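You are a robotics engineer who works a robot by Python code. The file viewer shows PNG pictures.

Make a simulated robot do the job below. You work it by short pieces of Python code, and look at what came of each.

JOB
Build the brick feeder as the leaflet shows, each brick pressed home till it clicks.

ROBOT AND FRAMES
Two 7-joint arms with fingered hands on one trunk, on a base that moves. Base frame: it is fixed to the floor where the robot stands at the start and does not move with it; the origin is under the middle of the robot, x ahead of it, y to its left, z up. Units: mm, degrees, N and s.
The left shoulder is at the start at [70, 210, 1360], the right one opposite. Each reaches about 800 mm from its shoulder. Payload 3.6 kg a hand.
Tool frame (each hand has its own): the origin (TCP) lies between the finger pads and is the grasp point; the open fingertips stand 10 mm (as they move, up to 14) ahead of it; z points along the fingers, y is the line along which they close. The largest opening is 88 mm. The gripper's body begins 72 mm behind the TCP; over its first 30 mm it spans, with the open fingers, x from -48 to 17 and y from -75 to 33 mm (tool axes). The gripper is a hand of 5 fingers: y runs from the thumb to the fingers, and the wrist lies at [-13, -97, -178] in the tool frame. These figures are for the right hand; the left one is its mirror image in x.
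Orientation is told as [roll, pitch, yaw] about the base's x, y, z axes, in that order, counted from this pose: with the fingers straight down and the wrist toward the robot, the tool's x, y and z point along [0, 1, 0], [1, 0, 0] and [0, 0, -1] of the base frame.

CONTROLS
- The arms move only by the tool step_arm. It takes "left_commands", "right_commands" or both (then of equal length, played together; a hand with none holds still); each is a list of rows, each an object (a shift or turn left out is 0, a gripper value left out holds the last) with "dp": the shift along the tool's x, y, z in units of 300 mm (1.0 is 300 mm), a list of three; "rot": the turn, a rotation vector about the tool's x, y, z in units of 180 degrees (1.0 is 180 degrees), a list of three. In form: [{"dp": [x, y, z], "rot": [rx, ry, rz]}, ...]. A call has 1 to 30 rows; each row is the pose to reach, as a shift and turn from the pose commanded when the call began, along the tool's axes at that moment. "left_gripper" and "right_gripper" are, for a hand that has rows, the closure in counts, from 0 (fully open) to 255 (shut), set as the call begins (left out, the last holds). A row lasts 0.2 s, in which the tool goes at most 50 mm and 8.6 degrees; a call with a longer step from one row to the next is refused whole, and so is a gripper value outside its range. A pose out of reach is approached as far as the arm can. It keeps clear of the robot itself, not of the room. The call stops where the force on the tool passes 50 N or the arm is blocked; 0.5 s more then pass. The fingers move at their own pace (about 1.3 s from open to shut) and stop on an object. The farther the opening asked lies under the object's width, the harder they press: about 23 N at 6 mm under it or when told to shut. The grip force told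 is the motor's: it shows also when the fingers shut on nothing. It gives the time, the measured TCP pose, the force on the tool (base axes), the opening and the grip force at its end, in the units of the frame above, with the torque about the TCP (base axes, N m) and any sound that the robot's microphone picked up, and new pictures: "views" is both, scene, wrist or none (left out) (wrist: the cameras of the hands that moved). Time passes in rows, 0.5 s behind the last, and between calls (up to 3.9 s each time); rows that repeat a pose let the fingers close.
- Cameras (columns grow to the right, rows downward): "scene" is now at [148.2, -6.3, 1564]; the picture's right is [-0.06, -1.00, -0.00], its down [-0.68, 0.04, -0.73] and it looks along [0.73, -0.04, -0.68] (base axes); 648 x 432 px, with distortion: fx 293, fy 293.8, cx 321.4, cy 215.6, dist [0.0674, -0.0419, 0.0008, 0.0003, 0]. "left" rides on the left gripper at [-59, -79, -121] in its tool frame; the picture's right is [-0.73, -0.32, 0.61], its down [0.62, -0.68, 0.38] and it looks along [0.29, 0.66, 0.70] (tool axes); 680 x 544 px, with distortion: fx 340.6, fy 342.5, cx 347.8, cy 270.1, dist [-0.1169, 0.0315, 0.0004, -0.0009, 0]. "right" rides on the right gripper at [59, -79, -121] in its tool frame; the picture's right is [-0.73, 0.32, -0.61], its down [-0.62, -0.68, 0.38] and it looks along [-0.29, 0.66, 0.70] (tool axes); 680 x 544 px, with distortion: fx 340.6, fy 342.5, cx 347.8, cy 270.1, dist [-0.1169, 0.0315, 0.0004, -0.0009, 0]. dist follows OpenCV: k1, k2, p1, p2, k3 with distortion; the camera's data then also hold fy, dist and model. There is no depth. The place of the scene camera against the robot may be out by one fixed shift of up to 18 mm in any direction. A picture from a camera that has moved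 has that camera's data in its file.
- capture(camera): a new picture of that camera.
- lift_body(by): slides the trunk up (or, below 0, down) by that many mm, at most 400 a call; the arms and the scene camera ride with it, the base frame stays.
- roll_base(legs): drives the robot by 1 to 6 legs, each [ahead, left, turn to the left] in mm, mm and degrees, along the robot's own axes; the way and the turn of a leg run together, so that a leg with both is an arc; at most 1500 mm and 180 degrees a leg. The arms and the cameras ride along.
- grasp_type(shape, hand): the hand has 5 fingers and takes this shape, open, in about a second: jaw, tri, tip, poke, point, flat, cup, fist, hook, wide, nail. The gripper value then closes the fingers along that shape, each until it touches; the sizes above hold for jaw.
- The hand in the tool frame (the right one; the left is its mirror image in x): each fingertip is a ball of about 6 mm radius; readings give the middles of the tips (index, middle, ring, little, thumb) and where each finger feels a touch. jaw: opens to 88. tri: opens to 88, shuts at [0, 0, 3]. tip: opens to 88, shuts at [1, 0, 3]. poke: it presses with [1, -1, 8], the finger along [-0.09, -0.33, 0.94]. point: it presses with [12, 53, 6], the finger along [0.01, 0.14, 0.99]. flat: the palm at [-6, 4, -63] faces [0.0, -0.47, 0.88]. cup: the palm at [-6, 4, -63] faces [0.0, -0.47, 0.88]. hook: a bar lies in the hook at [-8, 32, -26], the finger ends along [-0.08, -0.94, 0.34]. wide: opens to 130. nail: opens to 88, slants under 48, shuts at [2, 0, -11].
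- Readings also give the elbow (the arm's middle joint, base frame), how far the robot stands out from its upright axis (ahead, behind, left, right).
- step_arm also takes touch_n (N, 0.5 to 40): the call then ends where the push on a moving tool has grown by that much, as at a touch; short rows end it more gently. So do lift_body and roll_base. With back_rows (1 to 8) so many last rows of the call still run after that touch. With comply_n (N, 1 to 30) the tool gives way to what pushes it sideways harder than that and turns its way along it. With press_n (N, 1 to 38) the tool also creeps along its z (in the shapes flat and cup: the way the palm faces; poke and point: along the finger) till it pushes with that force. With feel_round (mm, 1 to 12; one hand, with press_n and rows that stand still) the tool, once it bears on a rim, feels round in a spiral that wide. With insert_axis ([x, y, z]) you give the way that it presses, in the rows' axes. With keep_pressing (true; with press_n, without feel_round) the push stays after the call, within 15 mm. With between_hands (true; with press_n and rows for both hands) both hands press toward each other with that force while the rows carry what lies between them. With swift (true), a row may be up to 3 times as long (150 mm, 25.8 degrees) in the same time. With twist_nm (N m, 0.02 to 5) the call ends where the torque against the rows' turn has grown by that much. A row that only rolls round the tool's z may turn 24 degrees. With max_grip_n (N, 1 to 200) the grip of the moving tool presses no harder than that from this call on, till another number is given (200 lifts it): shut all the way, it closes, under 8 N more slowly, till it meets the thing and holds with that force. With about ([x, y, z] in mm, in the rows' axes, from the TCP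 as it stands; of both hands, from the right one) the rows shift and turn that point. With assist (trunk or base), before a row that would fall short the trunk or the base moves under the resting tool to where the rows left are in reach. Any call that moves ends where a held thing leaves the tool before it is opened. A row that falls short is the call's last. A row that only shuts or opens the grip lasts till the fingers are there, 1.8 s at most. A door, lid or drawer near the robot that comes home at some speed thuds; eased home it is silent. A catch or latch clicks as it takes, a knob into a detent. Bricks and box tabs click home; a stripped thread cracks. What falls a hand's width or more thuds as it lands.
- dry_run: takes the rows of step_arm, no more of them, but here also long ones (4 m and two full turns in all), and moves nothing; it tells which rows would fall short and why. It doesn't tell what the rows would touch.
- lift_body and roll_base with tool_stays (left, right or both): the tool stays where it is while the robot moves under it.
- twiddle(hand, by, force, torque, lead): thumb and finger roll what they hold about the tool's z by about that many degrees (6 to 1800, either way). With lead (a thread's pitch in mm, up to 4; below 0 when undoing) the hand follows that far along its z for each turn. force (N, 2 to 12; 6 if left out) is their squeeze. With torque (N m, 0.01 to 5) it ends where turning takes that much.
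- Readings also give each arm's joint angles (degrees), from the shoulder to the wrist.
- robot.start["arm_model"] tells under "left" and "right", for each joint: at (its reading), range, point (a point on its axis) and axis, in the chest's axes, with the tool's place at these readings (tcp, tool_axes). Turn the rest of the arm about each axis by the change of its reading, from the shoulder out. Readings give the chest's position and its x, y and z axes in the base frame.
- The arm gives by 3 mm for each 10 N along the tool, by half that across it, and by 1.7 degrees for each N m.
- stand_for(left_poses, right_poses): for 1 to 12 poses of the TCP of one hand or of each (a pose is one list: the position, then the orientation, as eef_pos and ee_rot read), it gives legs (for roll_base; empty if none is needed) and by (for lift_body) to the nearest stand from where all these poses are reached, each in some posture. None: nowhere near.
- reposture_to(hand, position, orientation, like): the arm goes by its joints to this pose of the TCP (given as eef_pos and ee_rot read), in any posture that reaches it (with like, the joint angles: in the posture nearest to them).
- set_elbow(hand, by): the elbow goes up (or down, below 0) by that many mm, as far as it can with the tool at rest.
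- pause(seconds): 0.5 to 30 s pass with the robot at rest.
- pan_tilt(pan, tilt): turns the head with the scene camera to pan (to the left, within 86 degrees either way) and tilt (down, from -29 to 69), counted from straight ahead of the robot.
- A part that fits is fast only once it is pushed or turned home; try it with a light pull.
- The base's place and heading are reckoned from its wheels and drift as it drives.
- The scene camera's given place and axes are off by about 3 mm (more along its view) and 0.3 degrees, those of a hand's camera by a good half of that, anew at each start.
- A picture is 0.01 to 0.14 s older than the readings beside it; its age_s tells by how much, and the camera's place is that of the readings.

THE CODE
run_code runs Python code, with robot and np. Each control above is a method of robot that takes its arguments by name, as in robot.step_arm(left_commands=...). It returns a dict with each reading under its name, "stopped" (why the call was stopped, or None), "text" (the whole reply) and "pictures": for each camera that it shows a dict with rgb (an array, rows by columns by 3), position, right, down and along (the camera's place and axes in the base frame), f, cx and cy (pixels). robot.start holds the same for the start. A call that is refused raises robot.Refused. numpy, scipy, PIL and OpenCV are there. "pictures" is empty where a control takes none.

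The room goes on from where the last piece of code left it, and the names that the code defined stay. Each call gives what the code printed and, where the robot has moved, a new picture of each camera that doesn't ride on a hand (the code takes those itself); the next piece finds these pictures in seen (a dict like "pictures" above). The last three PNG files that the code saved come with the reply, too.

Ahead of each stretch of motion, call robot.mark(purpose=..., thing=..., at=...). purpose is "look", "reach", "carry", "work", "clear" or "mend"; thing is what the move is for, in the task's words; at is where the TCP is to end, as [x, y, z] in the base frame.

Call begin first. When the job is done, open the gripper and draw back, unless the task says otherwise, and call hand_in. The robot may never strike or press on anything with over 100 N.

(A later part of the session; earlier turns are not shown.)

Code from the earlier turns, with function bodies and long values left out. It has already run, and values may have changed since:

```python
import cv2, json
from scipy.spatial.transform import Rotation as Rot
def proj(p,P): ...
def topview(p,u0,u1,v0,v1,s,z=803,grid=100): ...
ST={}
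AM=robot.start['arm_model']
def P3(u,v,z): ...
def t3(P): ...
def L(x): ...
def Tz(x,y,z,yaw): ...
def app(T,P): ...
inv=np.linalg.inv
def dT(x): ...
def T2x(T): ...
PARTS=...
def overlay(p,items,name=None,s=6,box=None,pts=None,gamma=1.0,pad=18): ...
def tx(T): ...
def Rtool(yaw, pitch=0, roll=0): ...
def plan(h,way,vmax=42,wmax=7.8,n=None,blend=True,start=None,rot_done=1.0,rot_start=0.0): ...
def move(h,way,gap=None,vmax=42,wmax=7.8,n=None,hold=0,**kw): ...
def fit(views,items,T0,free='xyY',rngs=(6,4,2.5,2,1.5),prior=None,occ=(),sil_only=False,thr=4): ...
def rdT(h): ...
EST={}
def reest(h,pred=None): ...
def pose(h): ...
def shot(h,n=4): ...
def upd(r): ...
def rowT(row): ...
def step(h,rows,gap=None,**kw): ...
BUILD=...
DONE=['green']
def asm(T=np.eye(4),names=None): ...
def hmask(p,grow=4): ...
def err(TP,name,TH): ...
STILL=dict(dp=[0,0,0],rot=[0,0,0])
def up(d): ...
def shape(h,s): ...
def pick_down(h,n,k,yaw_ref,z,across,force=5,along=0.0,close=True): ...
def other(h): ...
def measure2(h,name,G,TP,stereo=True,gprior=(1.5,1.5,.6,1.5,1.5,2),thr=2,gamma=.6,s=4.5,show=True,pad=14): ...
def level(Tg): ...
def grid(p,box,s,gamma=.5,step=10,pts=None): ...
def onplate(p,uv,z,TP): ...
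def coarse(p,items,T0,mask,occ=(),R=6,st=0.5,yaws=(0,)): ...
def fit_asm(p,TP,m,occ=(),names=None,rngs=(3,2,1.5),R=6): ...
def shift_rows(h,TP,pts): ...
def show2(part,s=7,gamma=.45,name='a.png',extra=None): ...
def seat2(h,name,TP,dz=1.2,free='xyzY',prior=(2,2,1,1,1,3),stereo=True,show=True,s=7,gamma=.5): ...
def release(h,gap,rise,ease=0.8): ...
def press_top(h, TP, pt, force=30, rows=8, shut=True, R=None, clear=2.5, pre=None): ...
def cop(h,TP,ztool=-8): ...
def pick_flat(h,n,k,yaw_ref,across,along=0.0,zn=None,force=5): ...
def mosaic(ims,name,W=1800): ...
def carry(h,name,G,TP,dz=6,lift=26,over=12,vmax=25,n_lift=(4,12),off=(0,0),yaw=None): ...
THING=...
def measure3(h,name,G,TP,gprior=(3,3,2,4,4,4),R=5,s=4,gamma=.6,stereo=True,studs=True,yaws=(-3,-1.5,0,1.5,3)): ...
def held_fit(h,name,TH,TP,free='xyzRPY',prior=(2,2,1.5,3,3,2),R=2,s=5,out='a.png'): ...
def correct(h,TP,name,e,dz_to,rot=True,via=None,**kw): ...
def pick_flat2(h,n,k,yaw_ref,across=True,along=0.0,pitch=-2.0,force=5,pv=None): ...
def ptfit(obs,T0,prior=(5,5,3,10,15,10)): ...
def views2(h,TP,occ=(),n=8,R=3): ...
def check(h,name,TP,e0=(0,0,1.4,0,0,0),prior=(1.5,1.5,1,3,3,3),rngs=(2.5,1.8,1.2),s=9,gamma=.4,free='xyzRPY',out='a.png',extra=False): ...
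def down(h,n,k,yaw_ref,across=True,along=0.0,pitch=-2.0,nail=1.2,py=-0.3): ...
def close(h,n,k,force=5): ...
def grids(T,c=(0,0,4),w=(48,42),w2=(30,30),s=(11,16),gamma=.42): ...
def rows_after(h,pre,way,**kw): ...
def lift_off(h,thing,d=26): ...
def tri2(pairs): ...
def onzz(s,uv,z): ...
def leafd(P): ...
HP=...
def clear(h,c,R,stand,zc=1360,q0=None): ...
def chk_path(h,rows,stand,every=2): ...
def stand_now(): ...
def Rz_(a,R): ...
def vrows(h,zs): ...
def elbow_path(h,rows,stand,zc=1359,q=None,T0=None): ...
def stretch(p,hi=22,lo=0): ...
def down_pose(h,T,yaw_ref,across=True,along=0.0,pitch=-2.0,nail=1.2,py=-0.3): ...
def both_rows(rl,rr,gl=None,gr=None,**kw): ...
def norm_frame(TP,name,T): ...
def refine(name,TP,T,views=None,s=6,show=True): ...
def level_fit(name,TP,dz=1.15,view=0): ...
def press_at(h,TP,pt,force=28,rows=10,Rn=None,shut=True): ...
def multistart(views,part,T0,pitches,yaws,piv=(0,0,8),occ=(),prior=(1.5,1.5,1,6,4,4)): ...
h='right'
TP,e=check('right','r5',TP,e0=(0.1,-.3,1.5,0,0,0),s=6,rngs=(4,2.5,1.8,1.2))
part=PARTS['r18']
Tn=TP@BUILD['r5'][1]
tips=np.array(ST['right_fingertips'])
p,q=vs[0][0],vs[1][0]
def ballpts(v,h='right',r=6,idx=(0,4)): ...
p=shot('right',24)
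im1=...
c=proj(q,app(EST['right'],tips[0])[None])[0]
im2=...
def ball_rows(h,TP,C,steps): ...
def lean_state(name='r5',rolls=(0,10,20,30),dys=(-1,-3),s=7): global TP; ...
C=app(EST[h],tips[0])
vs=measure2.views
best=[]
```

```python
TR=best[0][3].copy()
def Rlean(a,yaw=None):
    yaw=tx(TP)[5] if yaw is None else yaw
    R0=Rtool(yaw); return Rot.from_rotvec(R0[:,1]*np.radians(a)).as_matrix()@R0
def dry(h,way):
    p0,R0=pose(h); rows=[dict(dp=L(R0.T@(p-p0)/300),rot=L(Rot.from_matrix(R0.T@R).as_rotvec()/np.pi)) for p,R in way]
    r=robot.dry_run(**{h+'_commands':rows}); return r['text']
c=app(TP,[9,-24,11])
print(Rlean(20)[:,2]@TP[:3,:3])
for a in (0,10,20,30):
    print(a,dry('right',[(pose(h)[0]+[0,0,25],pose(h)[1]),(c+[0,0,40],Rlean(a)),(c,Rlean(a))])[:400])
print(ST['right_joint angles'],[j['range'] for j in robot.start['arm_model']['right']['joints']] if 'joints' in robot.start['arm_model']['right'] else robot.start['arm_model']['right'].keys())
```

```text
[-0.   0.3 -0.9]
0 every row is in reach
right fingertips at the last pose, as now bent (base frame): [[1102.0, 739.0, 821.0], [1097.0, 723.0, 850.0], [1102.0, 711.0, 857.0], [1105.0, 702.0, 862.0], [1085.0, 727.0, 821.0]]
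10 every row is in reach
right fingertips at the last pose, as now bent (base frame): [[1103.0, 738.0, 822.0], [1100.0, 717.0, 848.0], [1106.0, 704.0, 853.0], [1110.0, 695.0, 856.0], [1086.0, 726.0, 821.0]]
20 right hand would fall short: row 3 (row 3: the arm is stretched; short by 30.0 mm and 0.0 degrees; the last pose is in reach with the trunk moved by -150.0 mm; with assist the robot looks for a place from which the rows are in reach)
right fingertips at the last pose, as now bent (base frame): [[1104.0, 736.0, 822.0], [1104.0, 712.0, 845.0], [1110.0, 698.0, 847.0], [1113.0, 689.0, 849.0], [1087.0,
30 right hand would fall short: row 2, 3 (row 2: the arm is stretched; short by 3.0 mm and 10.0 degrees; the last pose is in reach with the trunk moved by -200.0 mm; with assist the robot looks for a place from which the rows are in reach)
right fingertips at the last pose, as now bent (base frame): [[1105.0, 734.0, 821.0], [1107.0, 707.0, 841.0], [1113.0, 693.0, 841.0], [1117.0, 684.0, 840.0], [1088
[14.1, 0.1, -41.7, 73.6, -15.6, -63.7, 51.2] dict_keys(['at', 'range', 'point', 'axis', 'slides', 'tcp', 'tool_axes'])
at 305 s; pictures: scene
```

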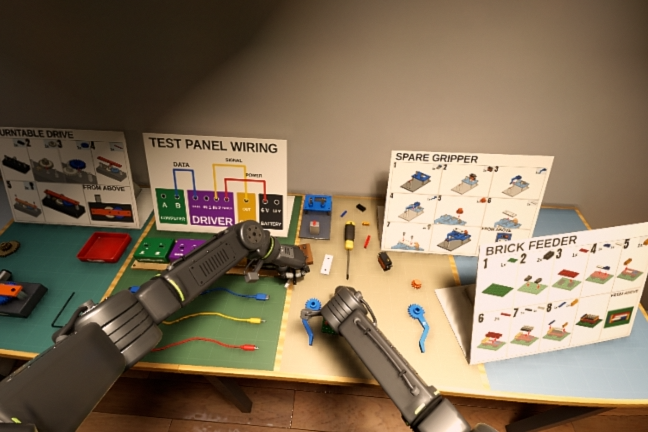

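```python
print(AM['right']['range']); sn=stand_now(); print(sn, t3(np.array(ST['right_elbow'])), t3(np.array(ST['left_elbow'])))
def rows_for(h,way,**kw): return plan(h,way,**kw)
p0,R0=pose('right')
rows=plan('right',[(p0+[0,0,22],R0),(c+[0,0,45],Rlean(8)),(c,Rlean(10))])
ep=elbow_path('right',rows,sn)
for e_ in ep[::3]+[ep[-1]]: print(e_)
q1=ep[-1][1]; T1=EST['right']@rowT(rows[-1])
for (u,v,a,yw) in ((845,15,-75,88),(845,15,-70,88),(830,15,-70,70),(850,10,-60,88)):
    way=[(c+[0,0,45],Rlean(5)),(P3(u,v,850),Rlean(a,yw)),(P3(u,v,808),Rlean(a,yw))]
    rr=plan('right',way,start=(T1[:3,3],T1[:3,:3]))
    e2=elbow_path('right',rr,sn,q=q1,T0=T1); print(u,v,a,yw,len(rr),e2[len(e2)//2],e2[-1])
    print(dry('right',[(p0+[0,0,22],R0),(c+[0,0,45],Rlean(8)),(c,Rlean(10))]+way).split('\n')[0])
print(HP)
SC=shot('scene',6); topview(SC,560,1080,-80,320,2.5).save('a.png') if hasattr(topview(SC,560,1080,-80,320,2.5),'save') else None
```

```text
[[-66.0, 170.0], [-23.0, 147.0], [-147.0, 147.0], [2.0, 144.0], [-164.0, 164.0], [-81.0, 81.0], [-172.0, 172.0]]
(np.float64(842.8748635741983), np.float64(-365.5677288202235), 1.8999999999999986) [ 655.  -195.9 1066.9] [1154.1 -112.6 1144. ]
(array([ 654., -195., 1067.]), array([ 14.,   1., -41.,  78., -14., -67.,  49.]))
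(array([ 615., -179., 1073.]), array([ 17.,   8., -45.,  81.,   5., -59.,  29.]))
(array([ 586., -151., 1089.]), array([ 23.,  14., -50.,  78.,  30., -52.,   3.]))
(array([ 584., -122., 1107.]), array([ 30.,  15., -52.,  69.,  56., -52., -31.]))
(array([ 613.,  -92., 1125.]), array([ 37.,  10., -51.,  53.,  73., -63., -65.]))
(array([ 661.,  -78., 1138.]), array([ 40.,   1., -49.,  29.,  77., -60., -81.]))
845 15 -75 88 14 (array([ 552., -259., 1064.]), array([  2.,  20., -46.,  94.,  13., -27., -55.])) (array([ 630., -342., 1056.]), array([-14.,   3., -29.,  69., -12.,  23., -75.]))
every row is in reach
845 15 -70 88 14 (array([ 549., -250., 1066.]), array([  3.,  21., -47.,  94.,  16., -29., -53.])) (array([ 620., -343., 1056.]), array([-15.,   5., -31.,  74., -11.,  15., -71.]))
every row is in reach
830 15 -70 70 14 (array([ 571., -269., 1059.]), array([ -0.,  16., -45.,  96.,  -4., -36., -37.])) (array([ 741., -376., 1083.]), array([-22., -21.,  -1.,  72., -43.,  24., -63.]))
every row is in reach
850 10 -60 88 12 (array([ 547., -240., 1069.]), array([  5.,  21., -49.,  95.,  20., -33., -52.])) (array([ 600., -337., 1057.]), array([-13.,   9., -36.,  81.,  -9.,   1., -62.]))
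every row is in reach
[((0, 35, -10), 7), ((0, 48, -20), 8), ((5, 50, -45), 10), ((5, 45, -75), 15), ((-38, 35, -70), 12), ((-35, 0, -52), 10), ((0, -35, -10), 7), ((0, -52, -22), 9), ((0, -48, -60), 12), ((-13, 0, -90), 35), ((-13, -45, -125), 42), ((59, -79, -121), 22), ((30, -85, -140), 12), ((-13, -97, -178), 55)]
at 305 s; pictures: scene, a.png
```

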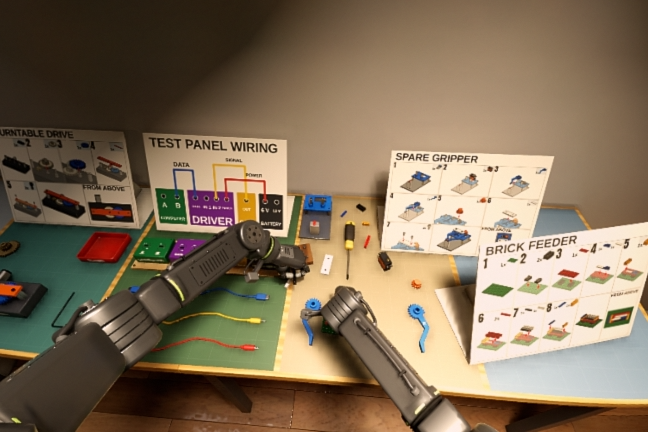

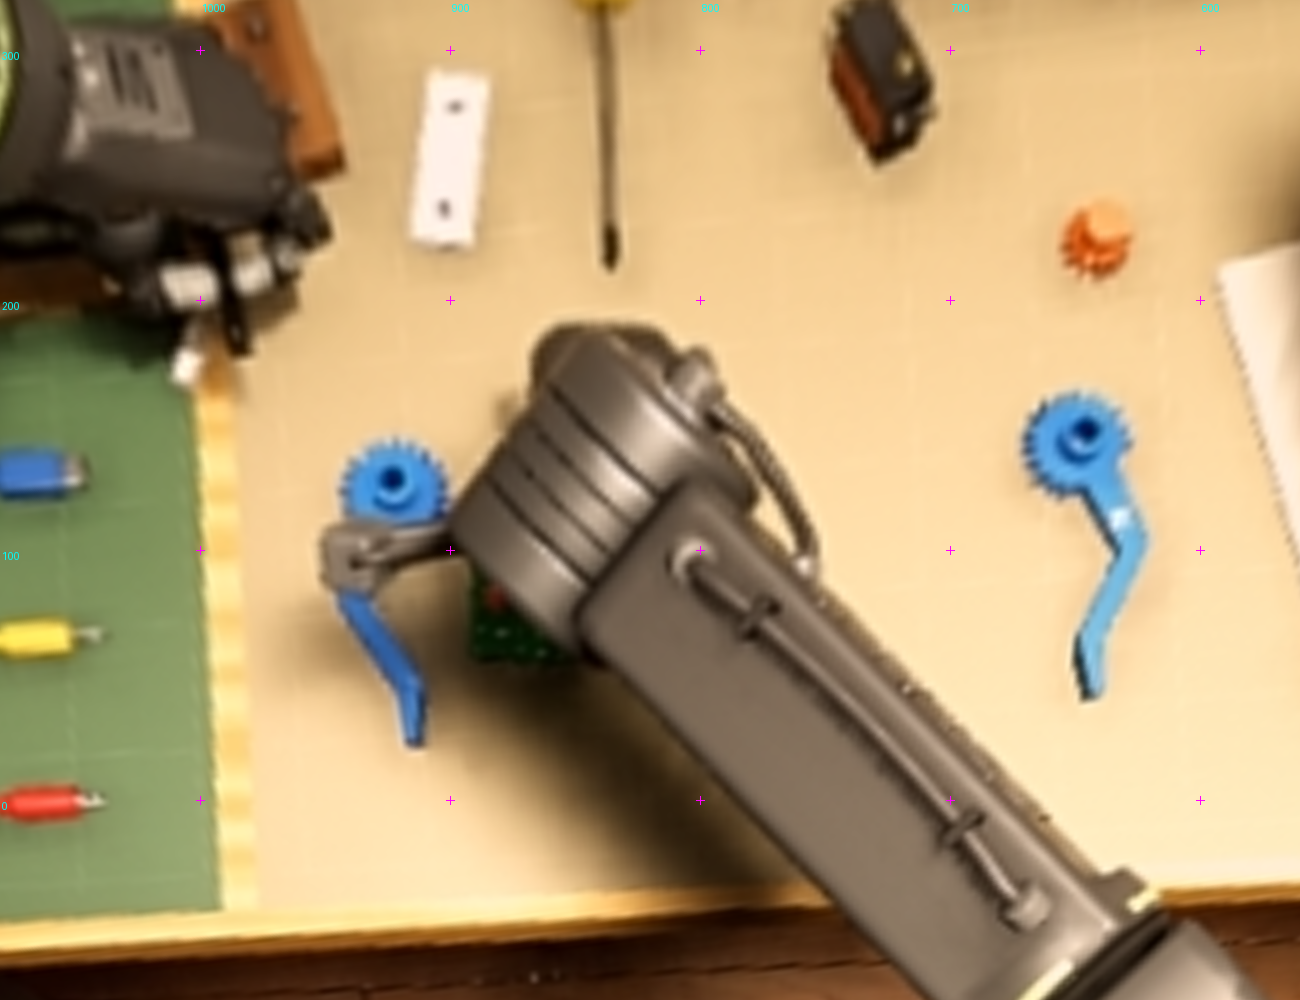

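```python
c=app(TP,[9,-31,39]); p0,R0=pose('right'); pl,Rl=pose('left')
du=P3(1,0,0)-P3(0,0,0)
rr=rows_after('right',[6,14],[(p0+[0,0,26],R0),(c+[0,0,8],Rlean(8)),(c,Rlean(10))],wmax=7.6)
rl=plan('left',[(pl+22*du,Rl)],n=6); rl=rl+[rl[-1]]*(len(rr)-len(rl))
robot.mark(purpose="mend",thing=THING['r5'],at=L(c))
r=both_rows(rl[:2],rr[:2]) if False else None
print(len(rr))
# the fingers open on the way; first rows only rise
r=both_rows(rl,rr,gr=75)
print(ST['right_fingertips'])
p=shot('right',8); TP=fit_asm(p,TP,hmask(p),[(part,TR)],R=4); print(tx(TP),fit.med,fit.n,fit.x)
q=shot('left',8)
mosaic([overlay(p,[(part,TR)]+asm(TP),s=4,gamma=.5,pad=60,pts=ballpts(p)),overlay(q,[(part,TR)]+asm(TP),s=4,gamma=.5,pad=60,pts=ballpts(q))],'a.png',W=2200)
```

```text
17
left t 309.1 uvz [999.4 168.8 858.3] rpy [  0.1  -1.2 -73.1] F [0.0, -0.7, -0.6] gap 3.8 grip 4.8 stop None []
    [-2.2, 5.4, -9.3] [-2.1, -10.1, -12.4] [[-1.9, 1.9, -10.0], None, None, None, [-1.3, -4.4, -11.4]]
right t 309.1 uvz [852.4 118.5 838.1] rpy [ 9.9  0.  88.5] F [-1.0, -0.3, 0.1] gap 74.5 grip 0.0 stop None []
    [0.7, 44.1, 3.5] [0.1, -44.6, 3.2] None
[[0.7, 44.1, 3.5], [-8.8, -3.1, -39.7], [-21.2, -5.2, -46.7], [-30.8, -7.1, -52.1], [0.1, -44.6, 3.2]]
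[845.4  87.4 799.    0.4   0.   88.5] 0.12 1017 [ 1.1  0.2 -0.2  0.3  0.4 -0. ]
at 309 s; pictures: scene, a.png
```

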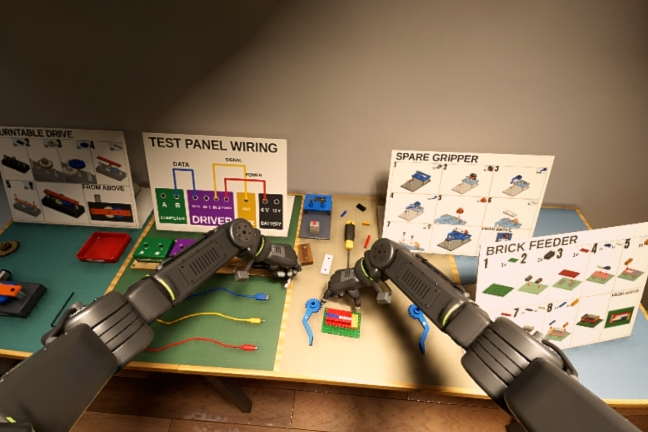

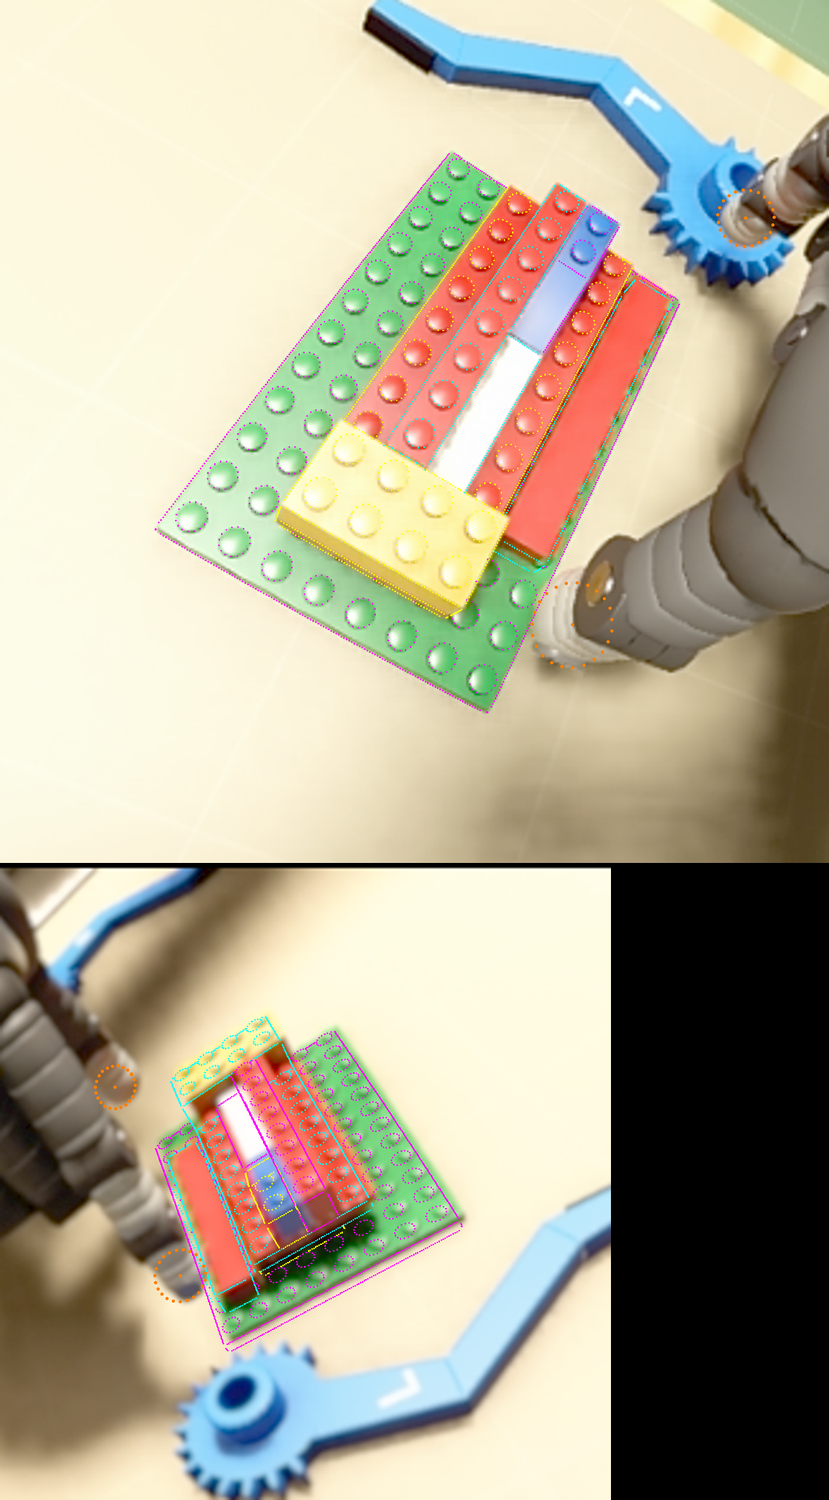

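```python
Trel=T2x(np.eye(4))
TRb=dT(np.r_[9.0,-18.0,8.75,90,0,0]); print(T2x(TRb))
TP,vs=views2('right',TP,[(part,TP@TRb)],n=10)
T=fit(vs,part,TP@TRb,free='xyzRPY',prior=(3,2,.5,3,.5,2),thr=2,rngs=(3,2,1.5),occ=asm(TP)); print(T2x(inv(TP)@T),fit.med,fit.n)
TRb=inv(TP)@T; measure2.views=vs; measure2.TH=T; show2(part,s=6,gamma=.8)
p=vs[0][0]
def backproj(p,uv,T,z):
    K=np.array([[p['f'],0,p['cx']],[0,p.get('fy',p['f']),p['cy']],[0,0,1]]); 
    n=cv2.undistortPoints(np.array(uv,float).reshape(-1,1,2),K,np.array(p['dist'],float)).reshape(-1,2)
    d=n[:,:1]*np.array(p['right'])+n[:,1:]*np.array(p['down'])+np.array(p['along']); C=app(inv(T),np.array(p['position'],float)); d=d@T[:3,:3]
    return C+d*((z-C[2])/d[:,2])[:,None]
rgb=p['rgb'].astype(float); mblue=(rgb[...,2]>rgb[...,0]+50)
yy,xx=np.nonzero(mblue); B=backproj(p,np.c_[xx,yy],TP,6); B=B[(B[:,0]>50)&(B[:,0]<120)]
for y0 in range(-50,20,10):
    m=(B[:,1]>=y0)&(B[:,1]<y0+10)
    if m.any(): print(y0,B[m,0].min().round(1))
```

```text
[  9.  -18.    8.8  90.    0.    0. ]
 asm [845.4  87.4 799.    0.4   0.1  88.5] 0.12 1016 moved [-0.  0. -0.  0.  0.  0.]
[  9.2 -17.5   9.4  94.1   0.4  -0.1] 0.35 434
-50 63.3
-40 57.8
-30 57.4
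-20 62.0
-10 50.1
0 80.5
10 83.8
at 309 s; pictures: a.png
```

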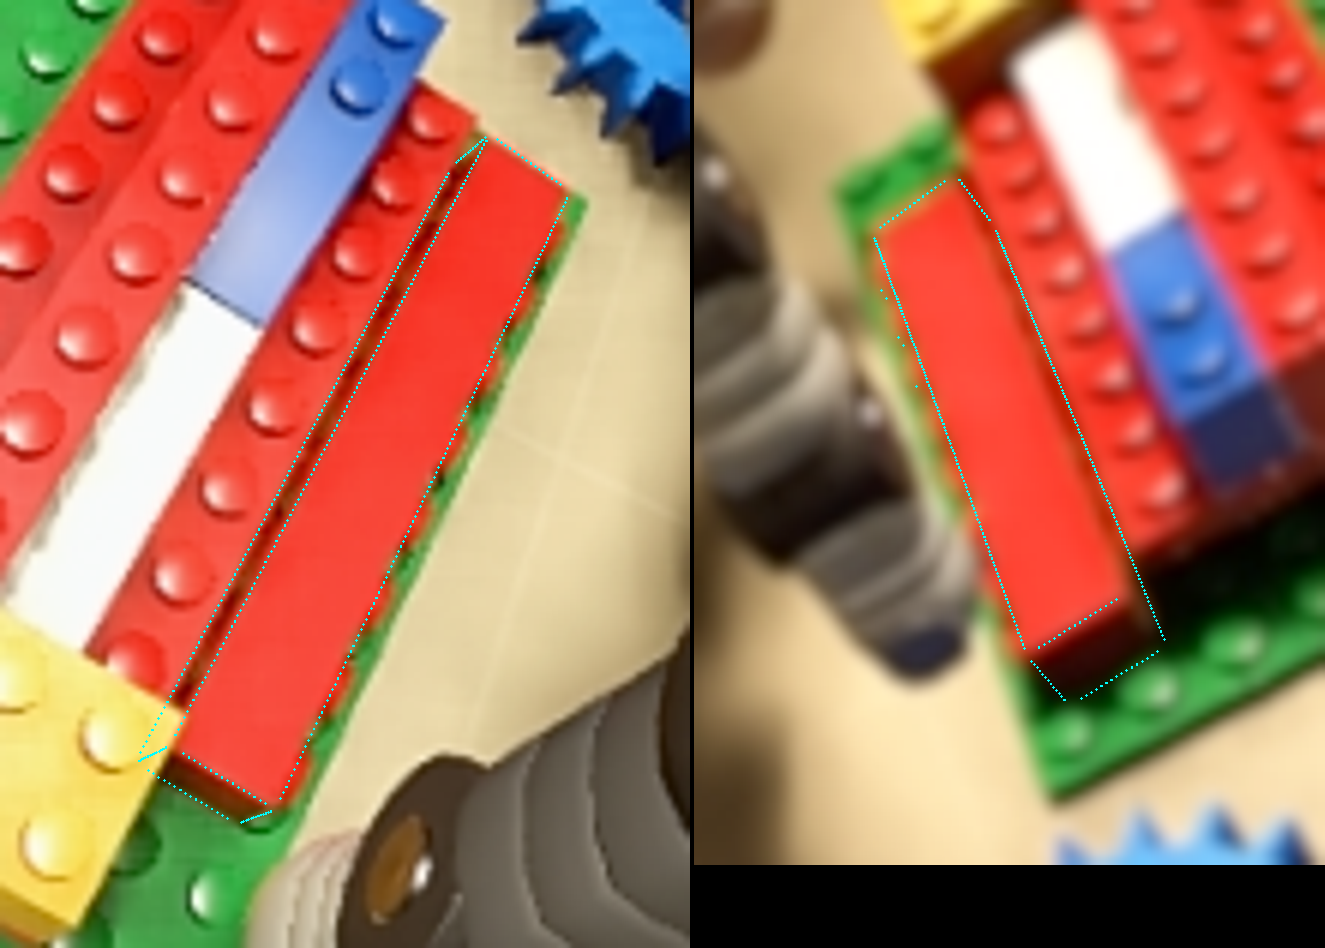

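```python
h='right'
R=Rlean(10); mid=np.array([0.4,-0.25,3.35])
c=app(TP,[7.9,-24.4,11.0])-R@mid
robot.mark(purpose="mend",thing=THING['r5'],at=L(c))
r=move(h,[(c,R)],gap=71,vmax=9)
tips=np.array(ST['right_fingertips']); print(tips[[0,4]],ST.get('right_touch'))
TP,vs=views2('right',TP,[(part,TP@TRb)],n=8)
print([app(inv(TP)@EST[h],tips[i]).round(1) for i in (0,4)])
T=fit(vs,part,TP@dT(np.r_[9.1,-17.8,8.8,90,0,0]),free='xyY',thr=2,rngs=(3,2,1.5),occ=asm(TP)); print(T2x(inv(TP)@T),fit.med,fit.n)
mosaic([overlay(v,[(part,T)],s=5,gamma=.7,pad=45,pts=ballpts(v)) for v,_ in vs],'a.png',W=2200)
```

```text
right t 311.0 uvz [854.1 114.2 812.9] rpy [ 9.9  0.1 88.4] F [0.7, 0.2, 4.8] gap 71.2 grip 0.0 stop None []
[[  0.7  40.3   2.7]
 [  0.6 -41.7   2. ]] [None, None, None, None, [-4.1, -46.0, 7.9]]
 asm [846.   87.1 798.5   0.3   0.1  88.5] 0.12 1030 moved [ 0.5  0.3 -0.5 -0.1  0.  -0. ]
[array([ 49.2, -25.7,  12. ]), array([-32.8, -25.9,  12.7])]
[  9.4 -17.8   8.6  90.   -0.4   0. ] 0.33 276
at 311 s; pictures: scene, a.png
```

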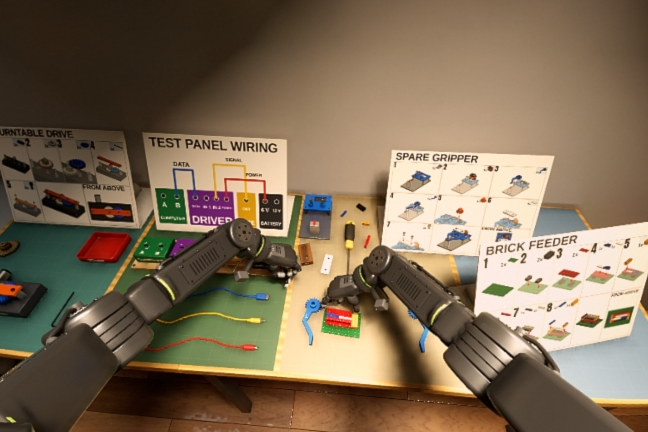

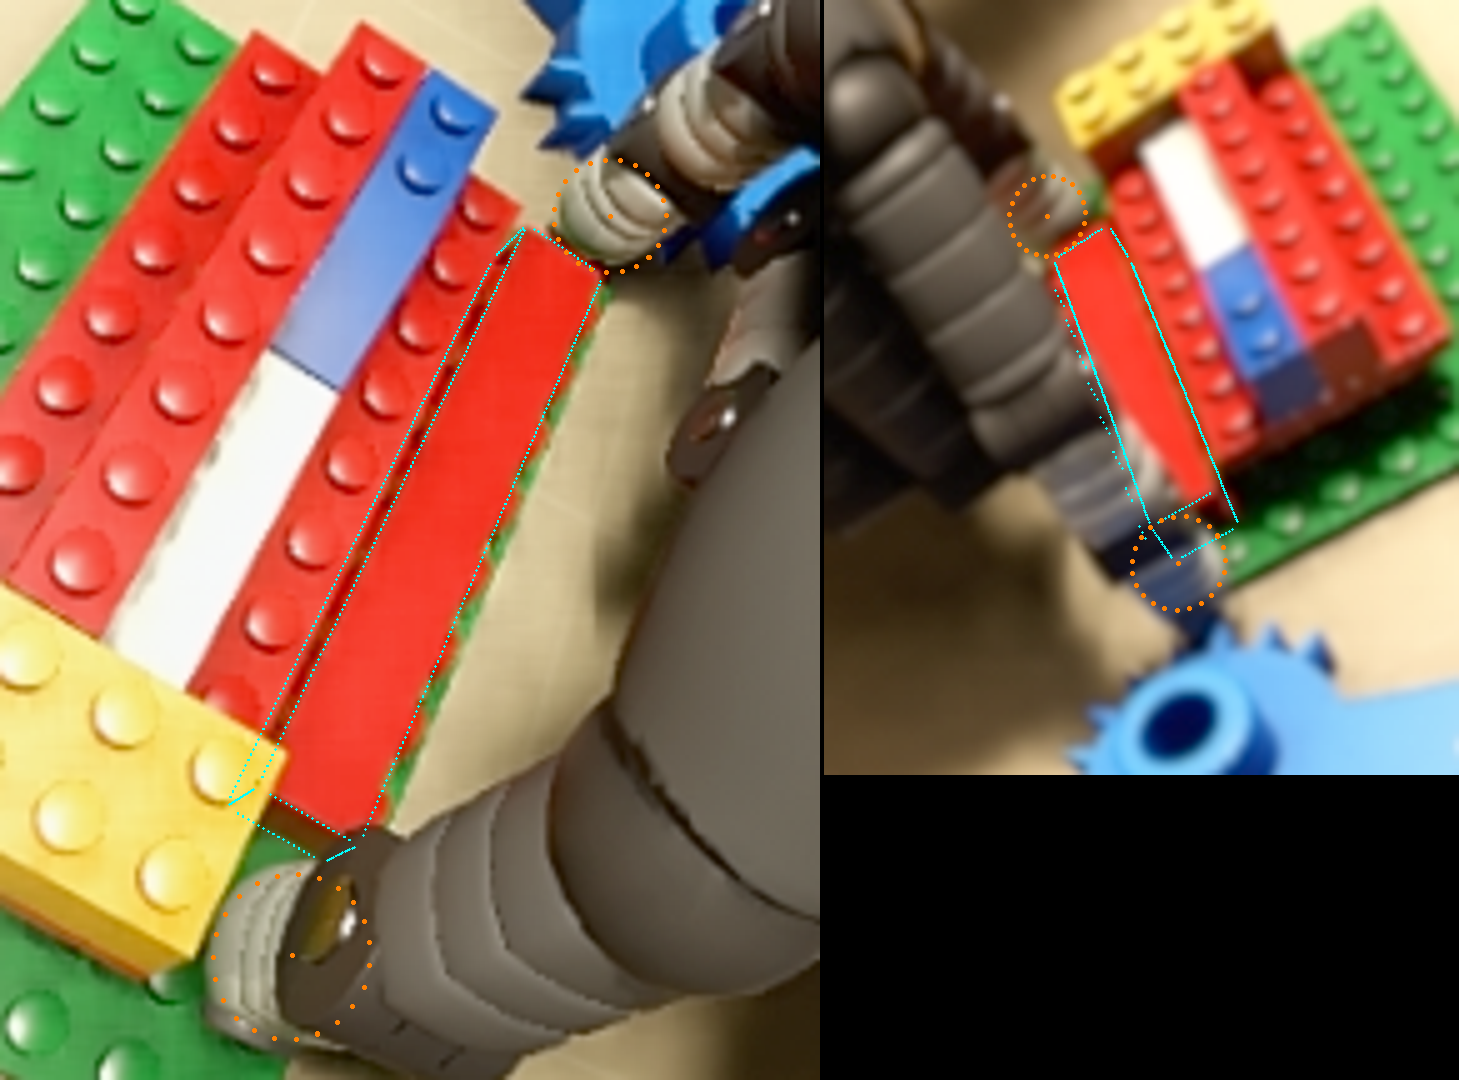

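```python
r=step(h,shift_rows(h,TP,[(0,0,1.3),(0.8,1.2,1.3)]))
r=step(h,[STILL]*2,gap=0,max_grip_n=5)
tips=np.array(ST['right_fingertips']); print(tips[[0,4]],ST.get('right_touch'))
TP,vs=views2('right',TP,[(part,TP@TRb)],n=8)
print([app(inv(TP)@EST[h],tips[i]).round(1) for i in (0,4)],[app(inv(TP)@EST[h],np.array(t)).round(1) for t in ST['right_touch'] if t])
T=fit(vs,part,TP@dT(np.r_[9.1,-17.8,8.8,90,0,0]),free='xyzRPY',prior=(3,3,1,4,1,3),thr=2,rngs=(4,3,2,1.5),occ=asm(TP)); print(T2x(inv(TP)@T),fit.med,fit.n)
mosaic([overlay(v,[(part,T)],s=5,gamma=.7,pad=45,pts=ballpts(v)) for v,_ in vs],'a.png',W=2200)
```

```text
right t 312.7 uvz [855.  113.  814.3] rpy [ 9.9 -0.  88.4] F [0.5, 0.2, 0.0] gap 71.3 grip 0.2 stop None []
right t 316.3 uvz [855.  112.9 814.4] rpy [10.  -0.1 88.4] F [-0.17, -0.03, 0.07] gap 0.0 grip 5.4 stop None []
[[  3.8   1.8 -10.6]
 [  2.   -5.9 -12.4]] None
 asm [846.   87.6 798.4   0.3   0.2  88.5] 0.13 1030 moved [ 0.  -0.5 -0.  -0.   0.1 -0. ]
Traceback (most recent call last):
  File "code190", line 5, in <module>
    print([app(inv(TP)@EST[h],tips[i]).round(1) for i in (0,4)],[app(inv(TP)@EST[h],np.array(t)).round(1) for t in ST['right_touch'] if t])
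                                                                                                                   ~~^^^^^^^^^^^^^^^
KeyError: 'right_touch'
at 316 s; pictures: scene
```

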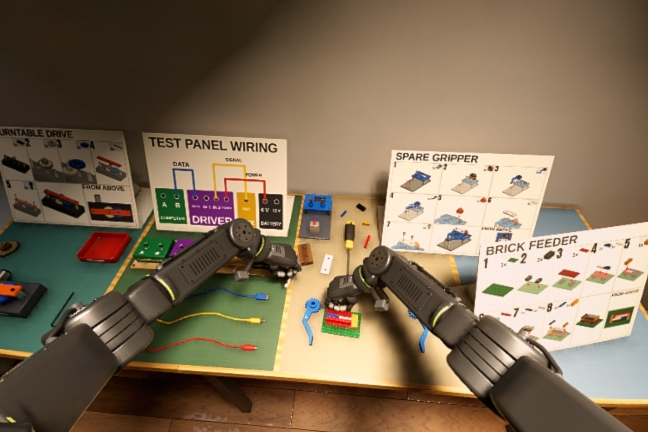

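```python
T=fit(vs,part,TP@dT(np.r_[9.1,-17.8,8.8,90,0,0]),free='xyzRPY',prior=(5,3,1,4,1,3),thr=2,rngs=(6,4,3,2,1.5),occ=asm(TP)); print(T2x(inv(TP)@T),fit.med,fit.n)
mosaic([overlay(v,[(part,T)],s=5,gamma=.7,pad=45,pts=ballpts(v)) for v,_ in vs],'a.png',W=2200)
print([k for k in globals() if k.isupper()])
print(r['text'])
```

```text
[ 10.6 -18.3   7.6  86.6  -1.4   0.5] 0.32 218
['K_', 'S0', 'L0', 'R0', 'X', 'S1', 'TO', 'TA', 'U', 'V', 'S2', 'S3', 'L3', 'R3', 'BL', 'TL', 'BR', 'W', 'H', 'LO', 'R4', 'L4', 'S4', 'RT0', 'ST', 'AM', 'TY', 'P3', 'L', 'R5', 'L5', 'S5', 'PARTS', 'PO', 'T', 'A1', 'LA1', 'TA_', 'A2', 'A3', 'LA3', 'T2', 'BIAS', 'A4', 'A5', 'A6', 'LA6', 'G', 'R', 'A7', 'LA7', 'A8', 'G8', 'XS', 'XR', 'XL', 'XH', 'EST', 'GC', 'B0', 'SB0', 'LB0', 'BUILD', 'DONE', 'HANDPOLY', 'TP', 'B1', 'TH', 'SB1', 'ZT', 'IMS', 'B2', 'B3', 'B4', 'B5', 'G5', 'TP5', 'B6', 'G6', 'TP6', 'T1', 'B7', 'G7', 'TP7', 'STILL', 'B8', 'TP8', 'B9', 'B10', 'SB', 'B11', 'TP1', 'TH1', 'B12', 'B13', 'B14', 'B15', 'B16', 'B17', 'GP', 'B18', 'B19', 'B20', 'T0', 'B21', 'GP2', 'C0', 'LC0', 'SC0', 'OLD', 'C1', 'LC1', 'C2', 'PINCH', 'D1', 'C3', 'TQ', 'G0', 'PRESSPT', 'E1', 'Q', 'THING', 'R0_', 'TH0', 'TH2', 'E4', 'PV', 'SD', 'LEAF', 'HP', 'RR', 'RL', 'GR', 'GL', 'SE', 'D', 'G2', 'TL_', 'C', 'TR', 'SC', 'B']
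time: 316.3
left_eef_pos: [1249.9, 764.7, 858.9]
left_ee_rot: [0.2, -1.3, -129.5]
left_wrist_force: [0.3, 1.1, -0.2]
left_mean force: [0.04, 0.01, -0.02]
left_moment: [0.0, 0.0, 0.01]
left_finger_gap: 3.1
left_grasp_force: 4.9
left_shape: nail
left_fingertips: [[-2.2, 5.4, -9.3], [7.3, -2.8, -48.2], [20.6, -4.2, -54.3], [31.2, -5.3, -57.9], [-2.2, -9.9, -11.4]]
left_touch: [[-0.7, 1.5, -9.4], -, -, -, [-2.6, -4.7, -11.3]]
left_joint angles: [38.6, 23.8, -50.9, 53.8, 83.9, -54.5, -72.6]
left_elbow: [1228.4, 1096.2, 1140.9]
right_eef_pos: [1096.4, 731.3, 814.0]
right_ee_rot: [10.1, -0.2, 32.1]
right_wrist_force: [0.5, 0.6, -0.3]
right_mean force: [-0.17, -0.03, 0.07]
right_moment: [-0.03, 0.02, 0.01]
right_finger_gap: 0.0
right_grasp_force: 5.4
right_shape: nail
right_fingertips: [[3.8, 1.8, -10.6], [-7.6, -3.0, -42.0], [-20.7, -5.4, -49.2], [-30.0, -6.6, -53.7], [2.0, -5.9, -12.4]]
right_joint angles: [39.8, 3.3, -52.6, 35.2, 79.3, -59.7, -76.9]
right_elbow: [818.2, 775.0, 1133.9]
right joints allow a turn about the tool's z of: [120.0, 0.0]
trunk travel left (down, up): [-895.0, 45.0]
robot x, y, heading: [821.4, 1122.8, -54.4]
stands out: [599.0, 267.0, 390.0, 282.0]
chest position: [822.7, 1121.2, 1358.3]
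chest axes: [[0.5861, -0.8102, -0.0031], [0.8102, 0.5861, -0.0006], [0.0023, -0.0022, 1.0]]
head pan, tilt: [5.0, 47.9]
at 316 s; pictures: a.png
```

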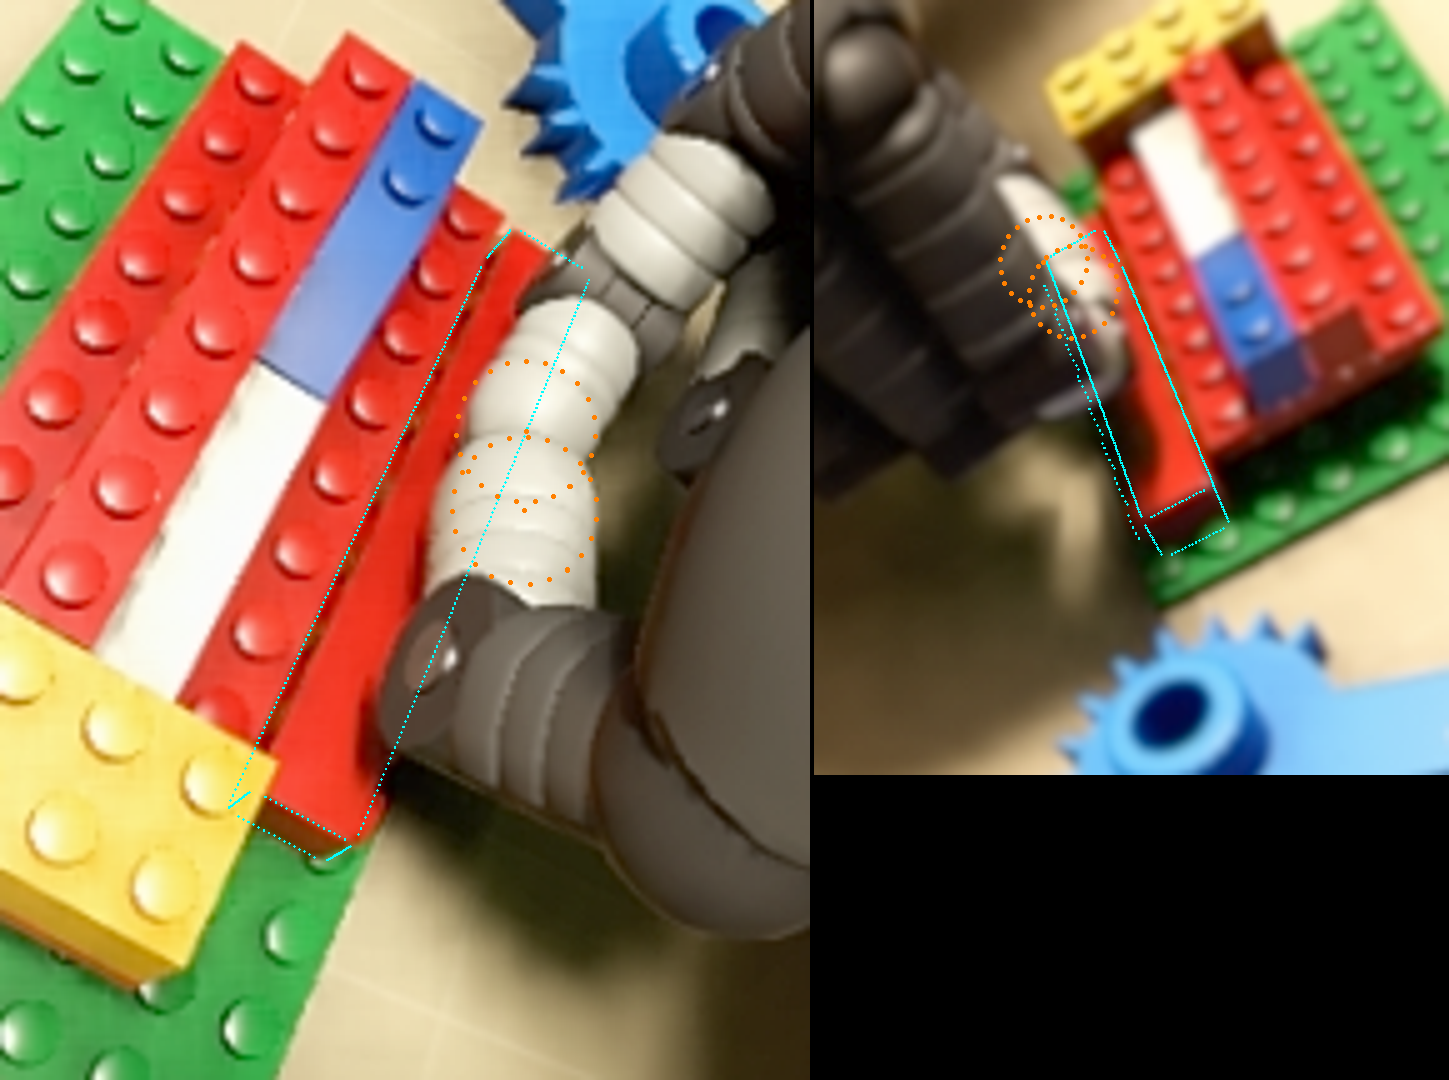

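```python
r=step(h,[up(4),up(10)])
r=upd(robot.grasp_type(shape='tip',hand='right')); reest('right'); print(ST['right_fingertips'],ST['right_finger_gap'])
r=step(h,[up(-1.0),up(-3.0),up(-4.5)],gap=69); print(ST['right_fingertips'],ST['right_finger_gap'])
tips=np.array(ST['right_fingertips'])
print([app(inv(TP)@EST[h],tips[i]).round(1) for i in (0,4)])
```

```text
right t 317.4 uvz [854.5 114.  824.3] rpy [10.  -0.2 88.4] F [0.8, 0.0, 0.8] gap 0.0 grip 4.9 stop None []
[[-0.6, 47.9, 2.2], [-7.5, -3.2, -39.9], [-20.7, -5.6, -46.5], [-30.5, -6.0, -53.7], [0.8, -48.0, 2.2]] 77.5
right t 320.2 uvz [854.1 113.1 820.2] rpy [10.  -0.2 88.4] F [-0.9, 0.4, -0.1] gap 68.1 grip 0.1 stop None []
[[0.3, 41.2, 3.1], [-7.5, -3.2, -39.9], [-20.7, -5.6, -46.5], [-30.9, -6.9, -51.8], [0.1, -41.5, 1.8]] 68.1
[array([ 49.9, -24.4,  19.2]), array([-32.8, -24.7,  19.9])]
at 320 s; pictures: scene
```

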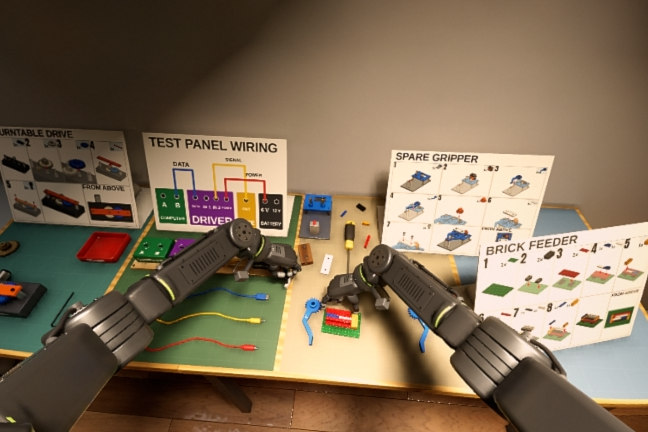

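```python
C=app(EST[h],tips[4])
r=step(h,ball_rows(h,TP,C,[(0.5,0.2,-3.5,0,.4,0),(0.7,0.3,-6.5,0,.5,0),(0.7,0.3,-7.9,0,.5,0)]))
tips=np.array(ST['right_fingertips']); print(tips[[0,4]],ST.get('right_touch'))
TP,vs=views2('right',TP,[(part,TP@TRb)],n=6)
print([app(inv(TP)@EST[h],tips[i]).round(1) for i in (0,4)])
```

```text
right t 321.3 uvz [856.3 114.3 813.3] rpy [ 9.9  0.5 88.4] F [0.7, 0.3, 5.9] gap 69.3 grip 0.0 stop None []
[[  0.3  41.2   3.1]
 [  0.7 -42.8   3. ]] [None, None, None, None, [-3.7, -46.5, 7.3]]
 asm [846.3  88.1 798.9   0.3   0.1  88.5] 0.11 983 moved [ 0.3 -0.5  0.5  0.  -0.1 -0. ]
[array([ 51.9, -25.1,  11.3]), array([-32.1, -24.6,  12. ])]
at 321 s; pictures: scene
```

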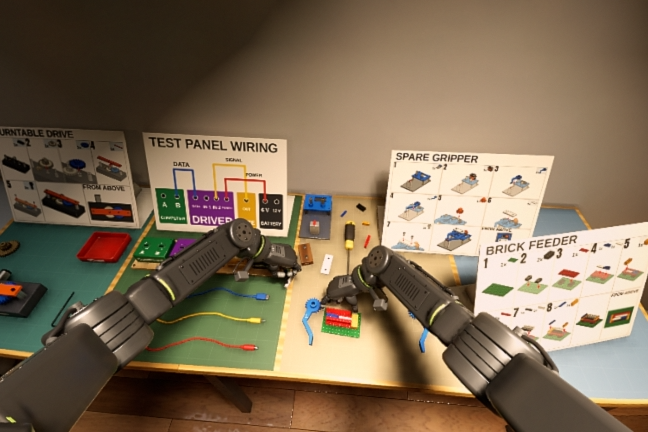

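```python
r=step(h,shift_rows(h,TP,[(-0.5,0,0.9)]*3),gap=52,max_grip_n=5)
tips=np.array(ST['right_fingertips']); print(tips[[0,4]],ST.get('right_touch'))
TP,vs=views2('right',TP,[(part,TP@TRb)],n=8,R=5)
print([app(inv(TP)@EST[h],tips[i]).round(1) for i in (0,4)],[app(inv(TP)@EST[h],np.array(t)).round(1) for t in ST.get('right_touch') or [] if t])
T=fit(vs,part,TP@dT(np.r_[8.5,-17.8,8.8,90,0,0]),free='xyzRPY',prior=(3,3,1,4,1,3),thr=2,rngs=(6,4,3,2,1.5),occ=asm(TP)); print(T2x(inv(TP)@T),fit.med,fit.n)
mosaic([overlay(v,[(part,T)],s=5,gamma=.7,pad=45,pts=ballpts(v)) for v,_ in vs],'a.png',W=2200)
```

```text
right t 322.4 uvz [855.3 113.5 813.7] rpy [10.   0.4 88.4] F [-0.3, -0.13, 2.7] gap 58.6 grip 4.8 stop None []
[[ -0.3  32.6   2.6]
 [  0.4 -38.8   2. ]] [[0.2, 29.7, 4.2], None, None, None, [-0.6, -34.8, 2.5]]
 asm [845.8  87.6 799.6   0.3   0.2  88.4] 0.12 973 moved [-0.5  0.5  0.7 -0.   0.1 -0.1]
[array([ 42.8, -25.5,  11.5]), array([-28.6, -24.9,  12.4])] [array([ 39.9, -24.7,  10. ]), array([-24.6, -25.8,  11.7])]
[ 10.6 -15.5  21.2  91.1  -1.2   0.3] 0.16 298
at 322 s; pictures: scene, a.png
```

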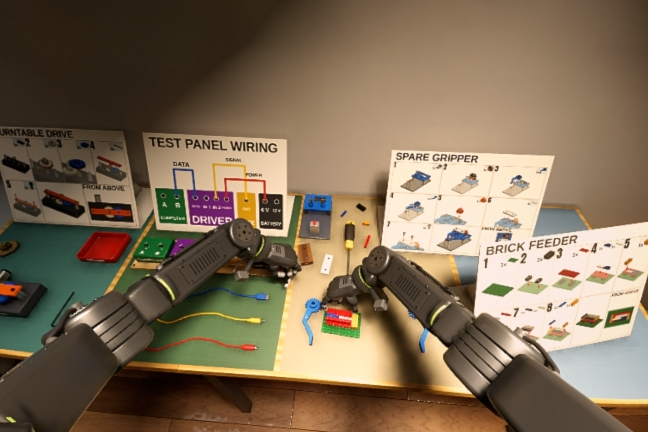

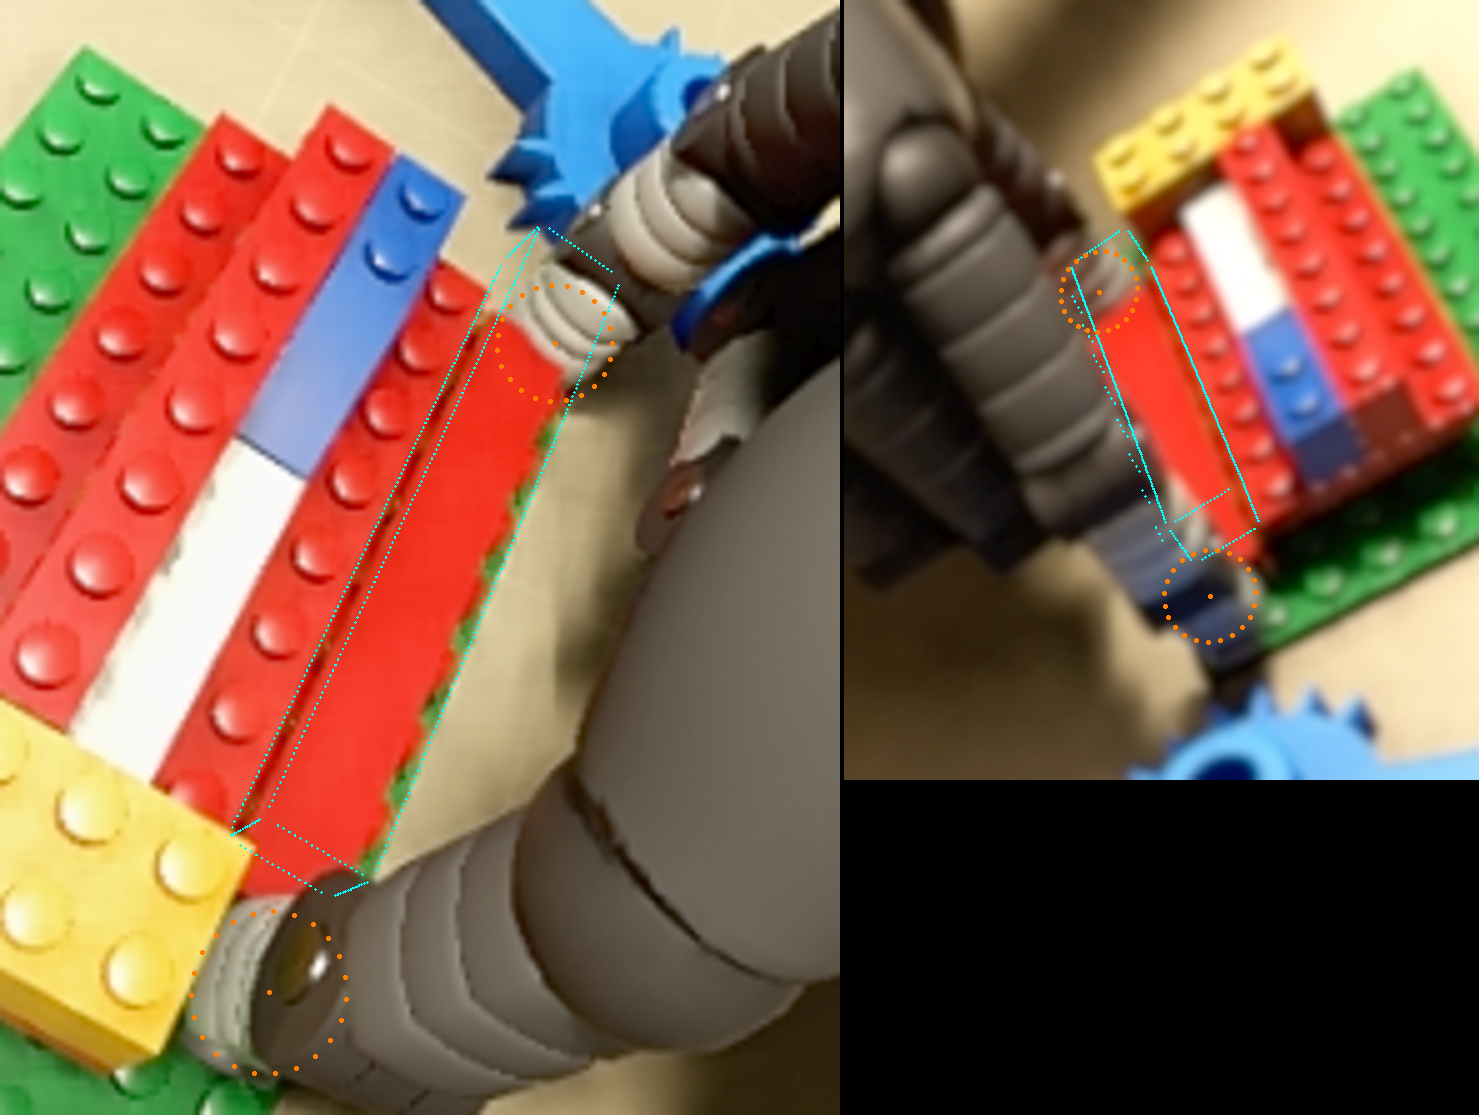

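```python
T=fit(vs,part,TP@dT(np.r_[7.6,-17.8,8.8,90,0,0]),free='xyY',prior=(1,1,1),thr=2,rngs=(2,1.5),occ=asm(TP)) if False else TP@dT(np.r_[7.6,-17.8,8.8,90,0,0])
G=inv(EST[h])@T; print(T2x(G))
robot.mark(purpose="mend",thing=THING['r5'],at=L(P3(845,15,808)))
r=step(h,[up(2),up(6),up(13),up(22),up(30)])
tips=np.array(ST['right_fingertips']); print(tips[[0,4]],ST.get('right_touch'))
TP,vs=views2('right',TP,[(part,EST[h]@G)],n=8,R=4)
T=fit(vs,part,EST[h]@G,free='xyzRPY',prior=(1,2,2,10,2,2),thr=2,rngs=(3,2,1.5),occ=asm(TP)); print(T2x(inv(TP)@T),fit.med,fit.n,'in tool',T2x(inv(EST[h])@T))
mosaic([overlay(v,[(part,T)],s=5,gamma=.7,pad=45,pts=ballpts(v)) for v,_ in vs],'a.png',W=2200)
```

```text
[  6.8  -2.6   6.6 -99.7   0.2  90. ]
right t 324.0 uvz [853.8 116.  842.2] rpy [10.   0.3 88.4] F [0.0, 0.0, -0.1] gap 58.3 grip 5.2 stop None []
[[ -0.3  32.6   2.6]
 [  0.4 -38.8   2. ]] [[1.3, 28.6, 3.1], None, None, None, [-0.1, -33.9, 1.9]]
 asm [844.9  85.9 799.2   0.3   0.1  88.2] 0.11 954 moved [-0.9  1.6 -0.4  0.  -0.2 -0.2]
[  8.  -21.7  38.1  88.4   0.4   0. ] 0.22 335 in tool [   6.9   -1.8    6.4 -101.2   -0.1   90.2]
at 324 s; pictures: scene, a.png
```

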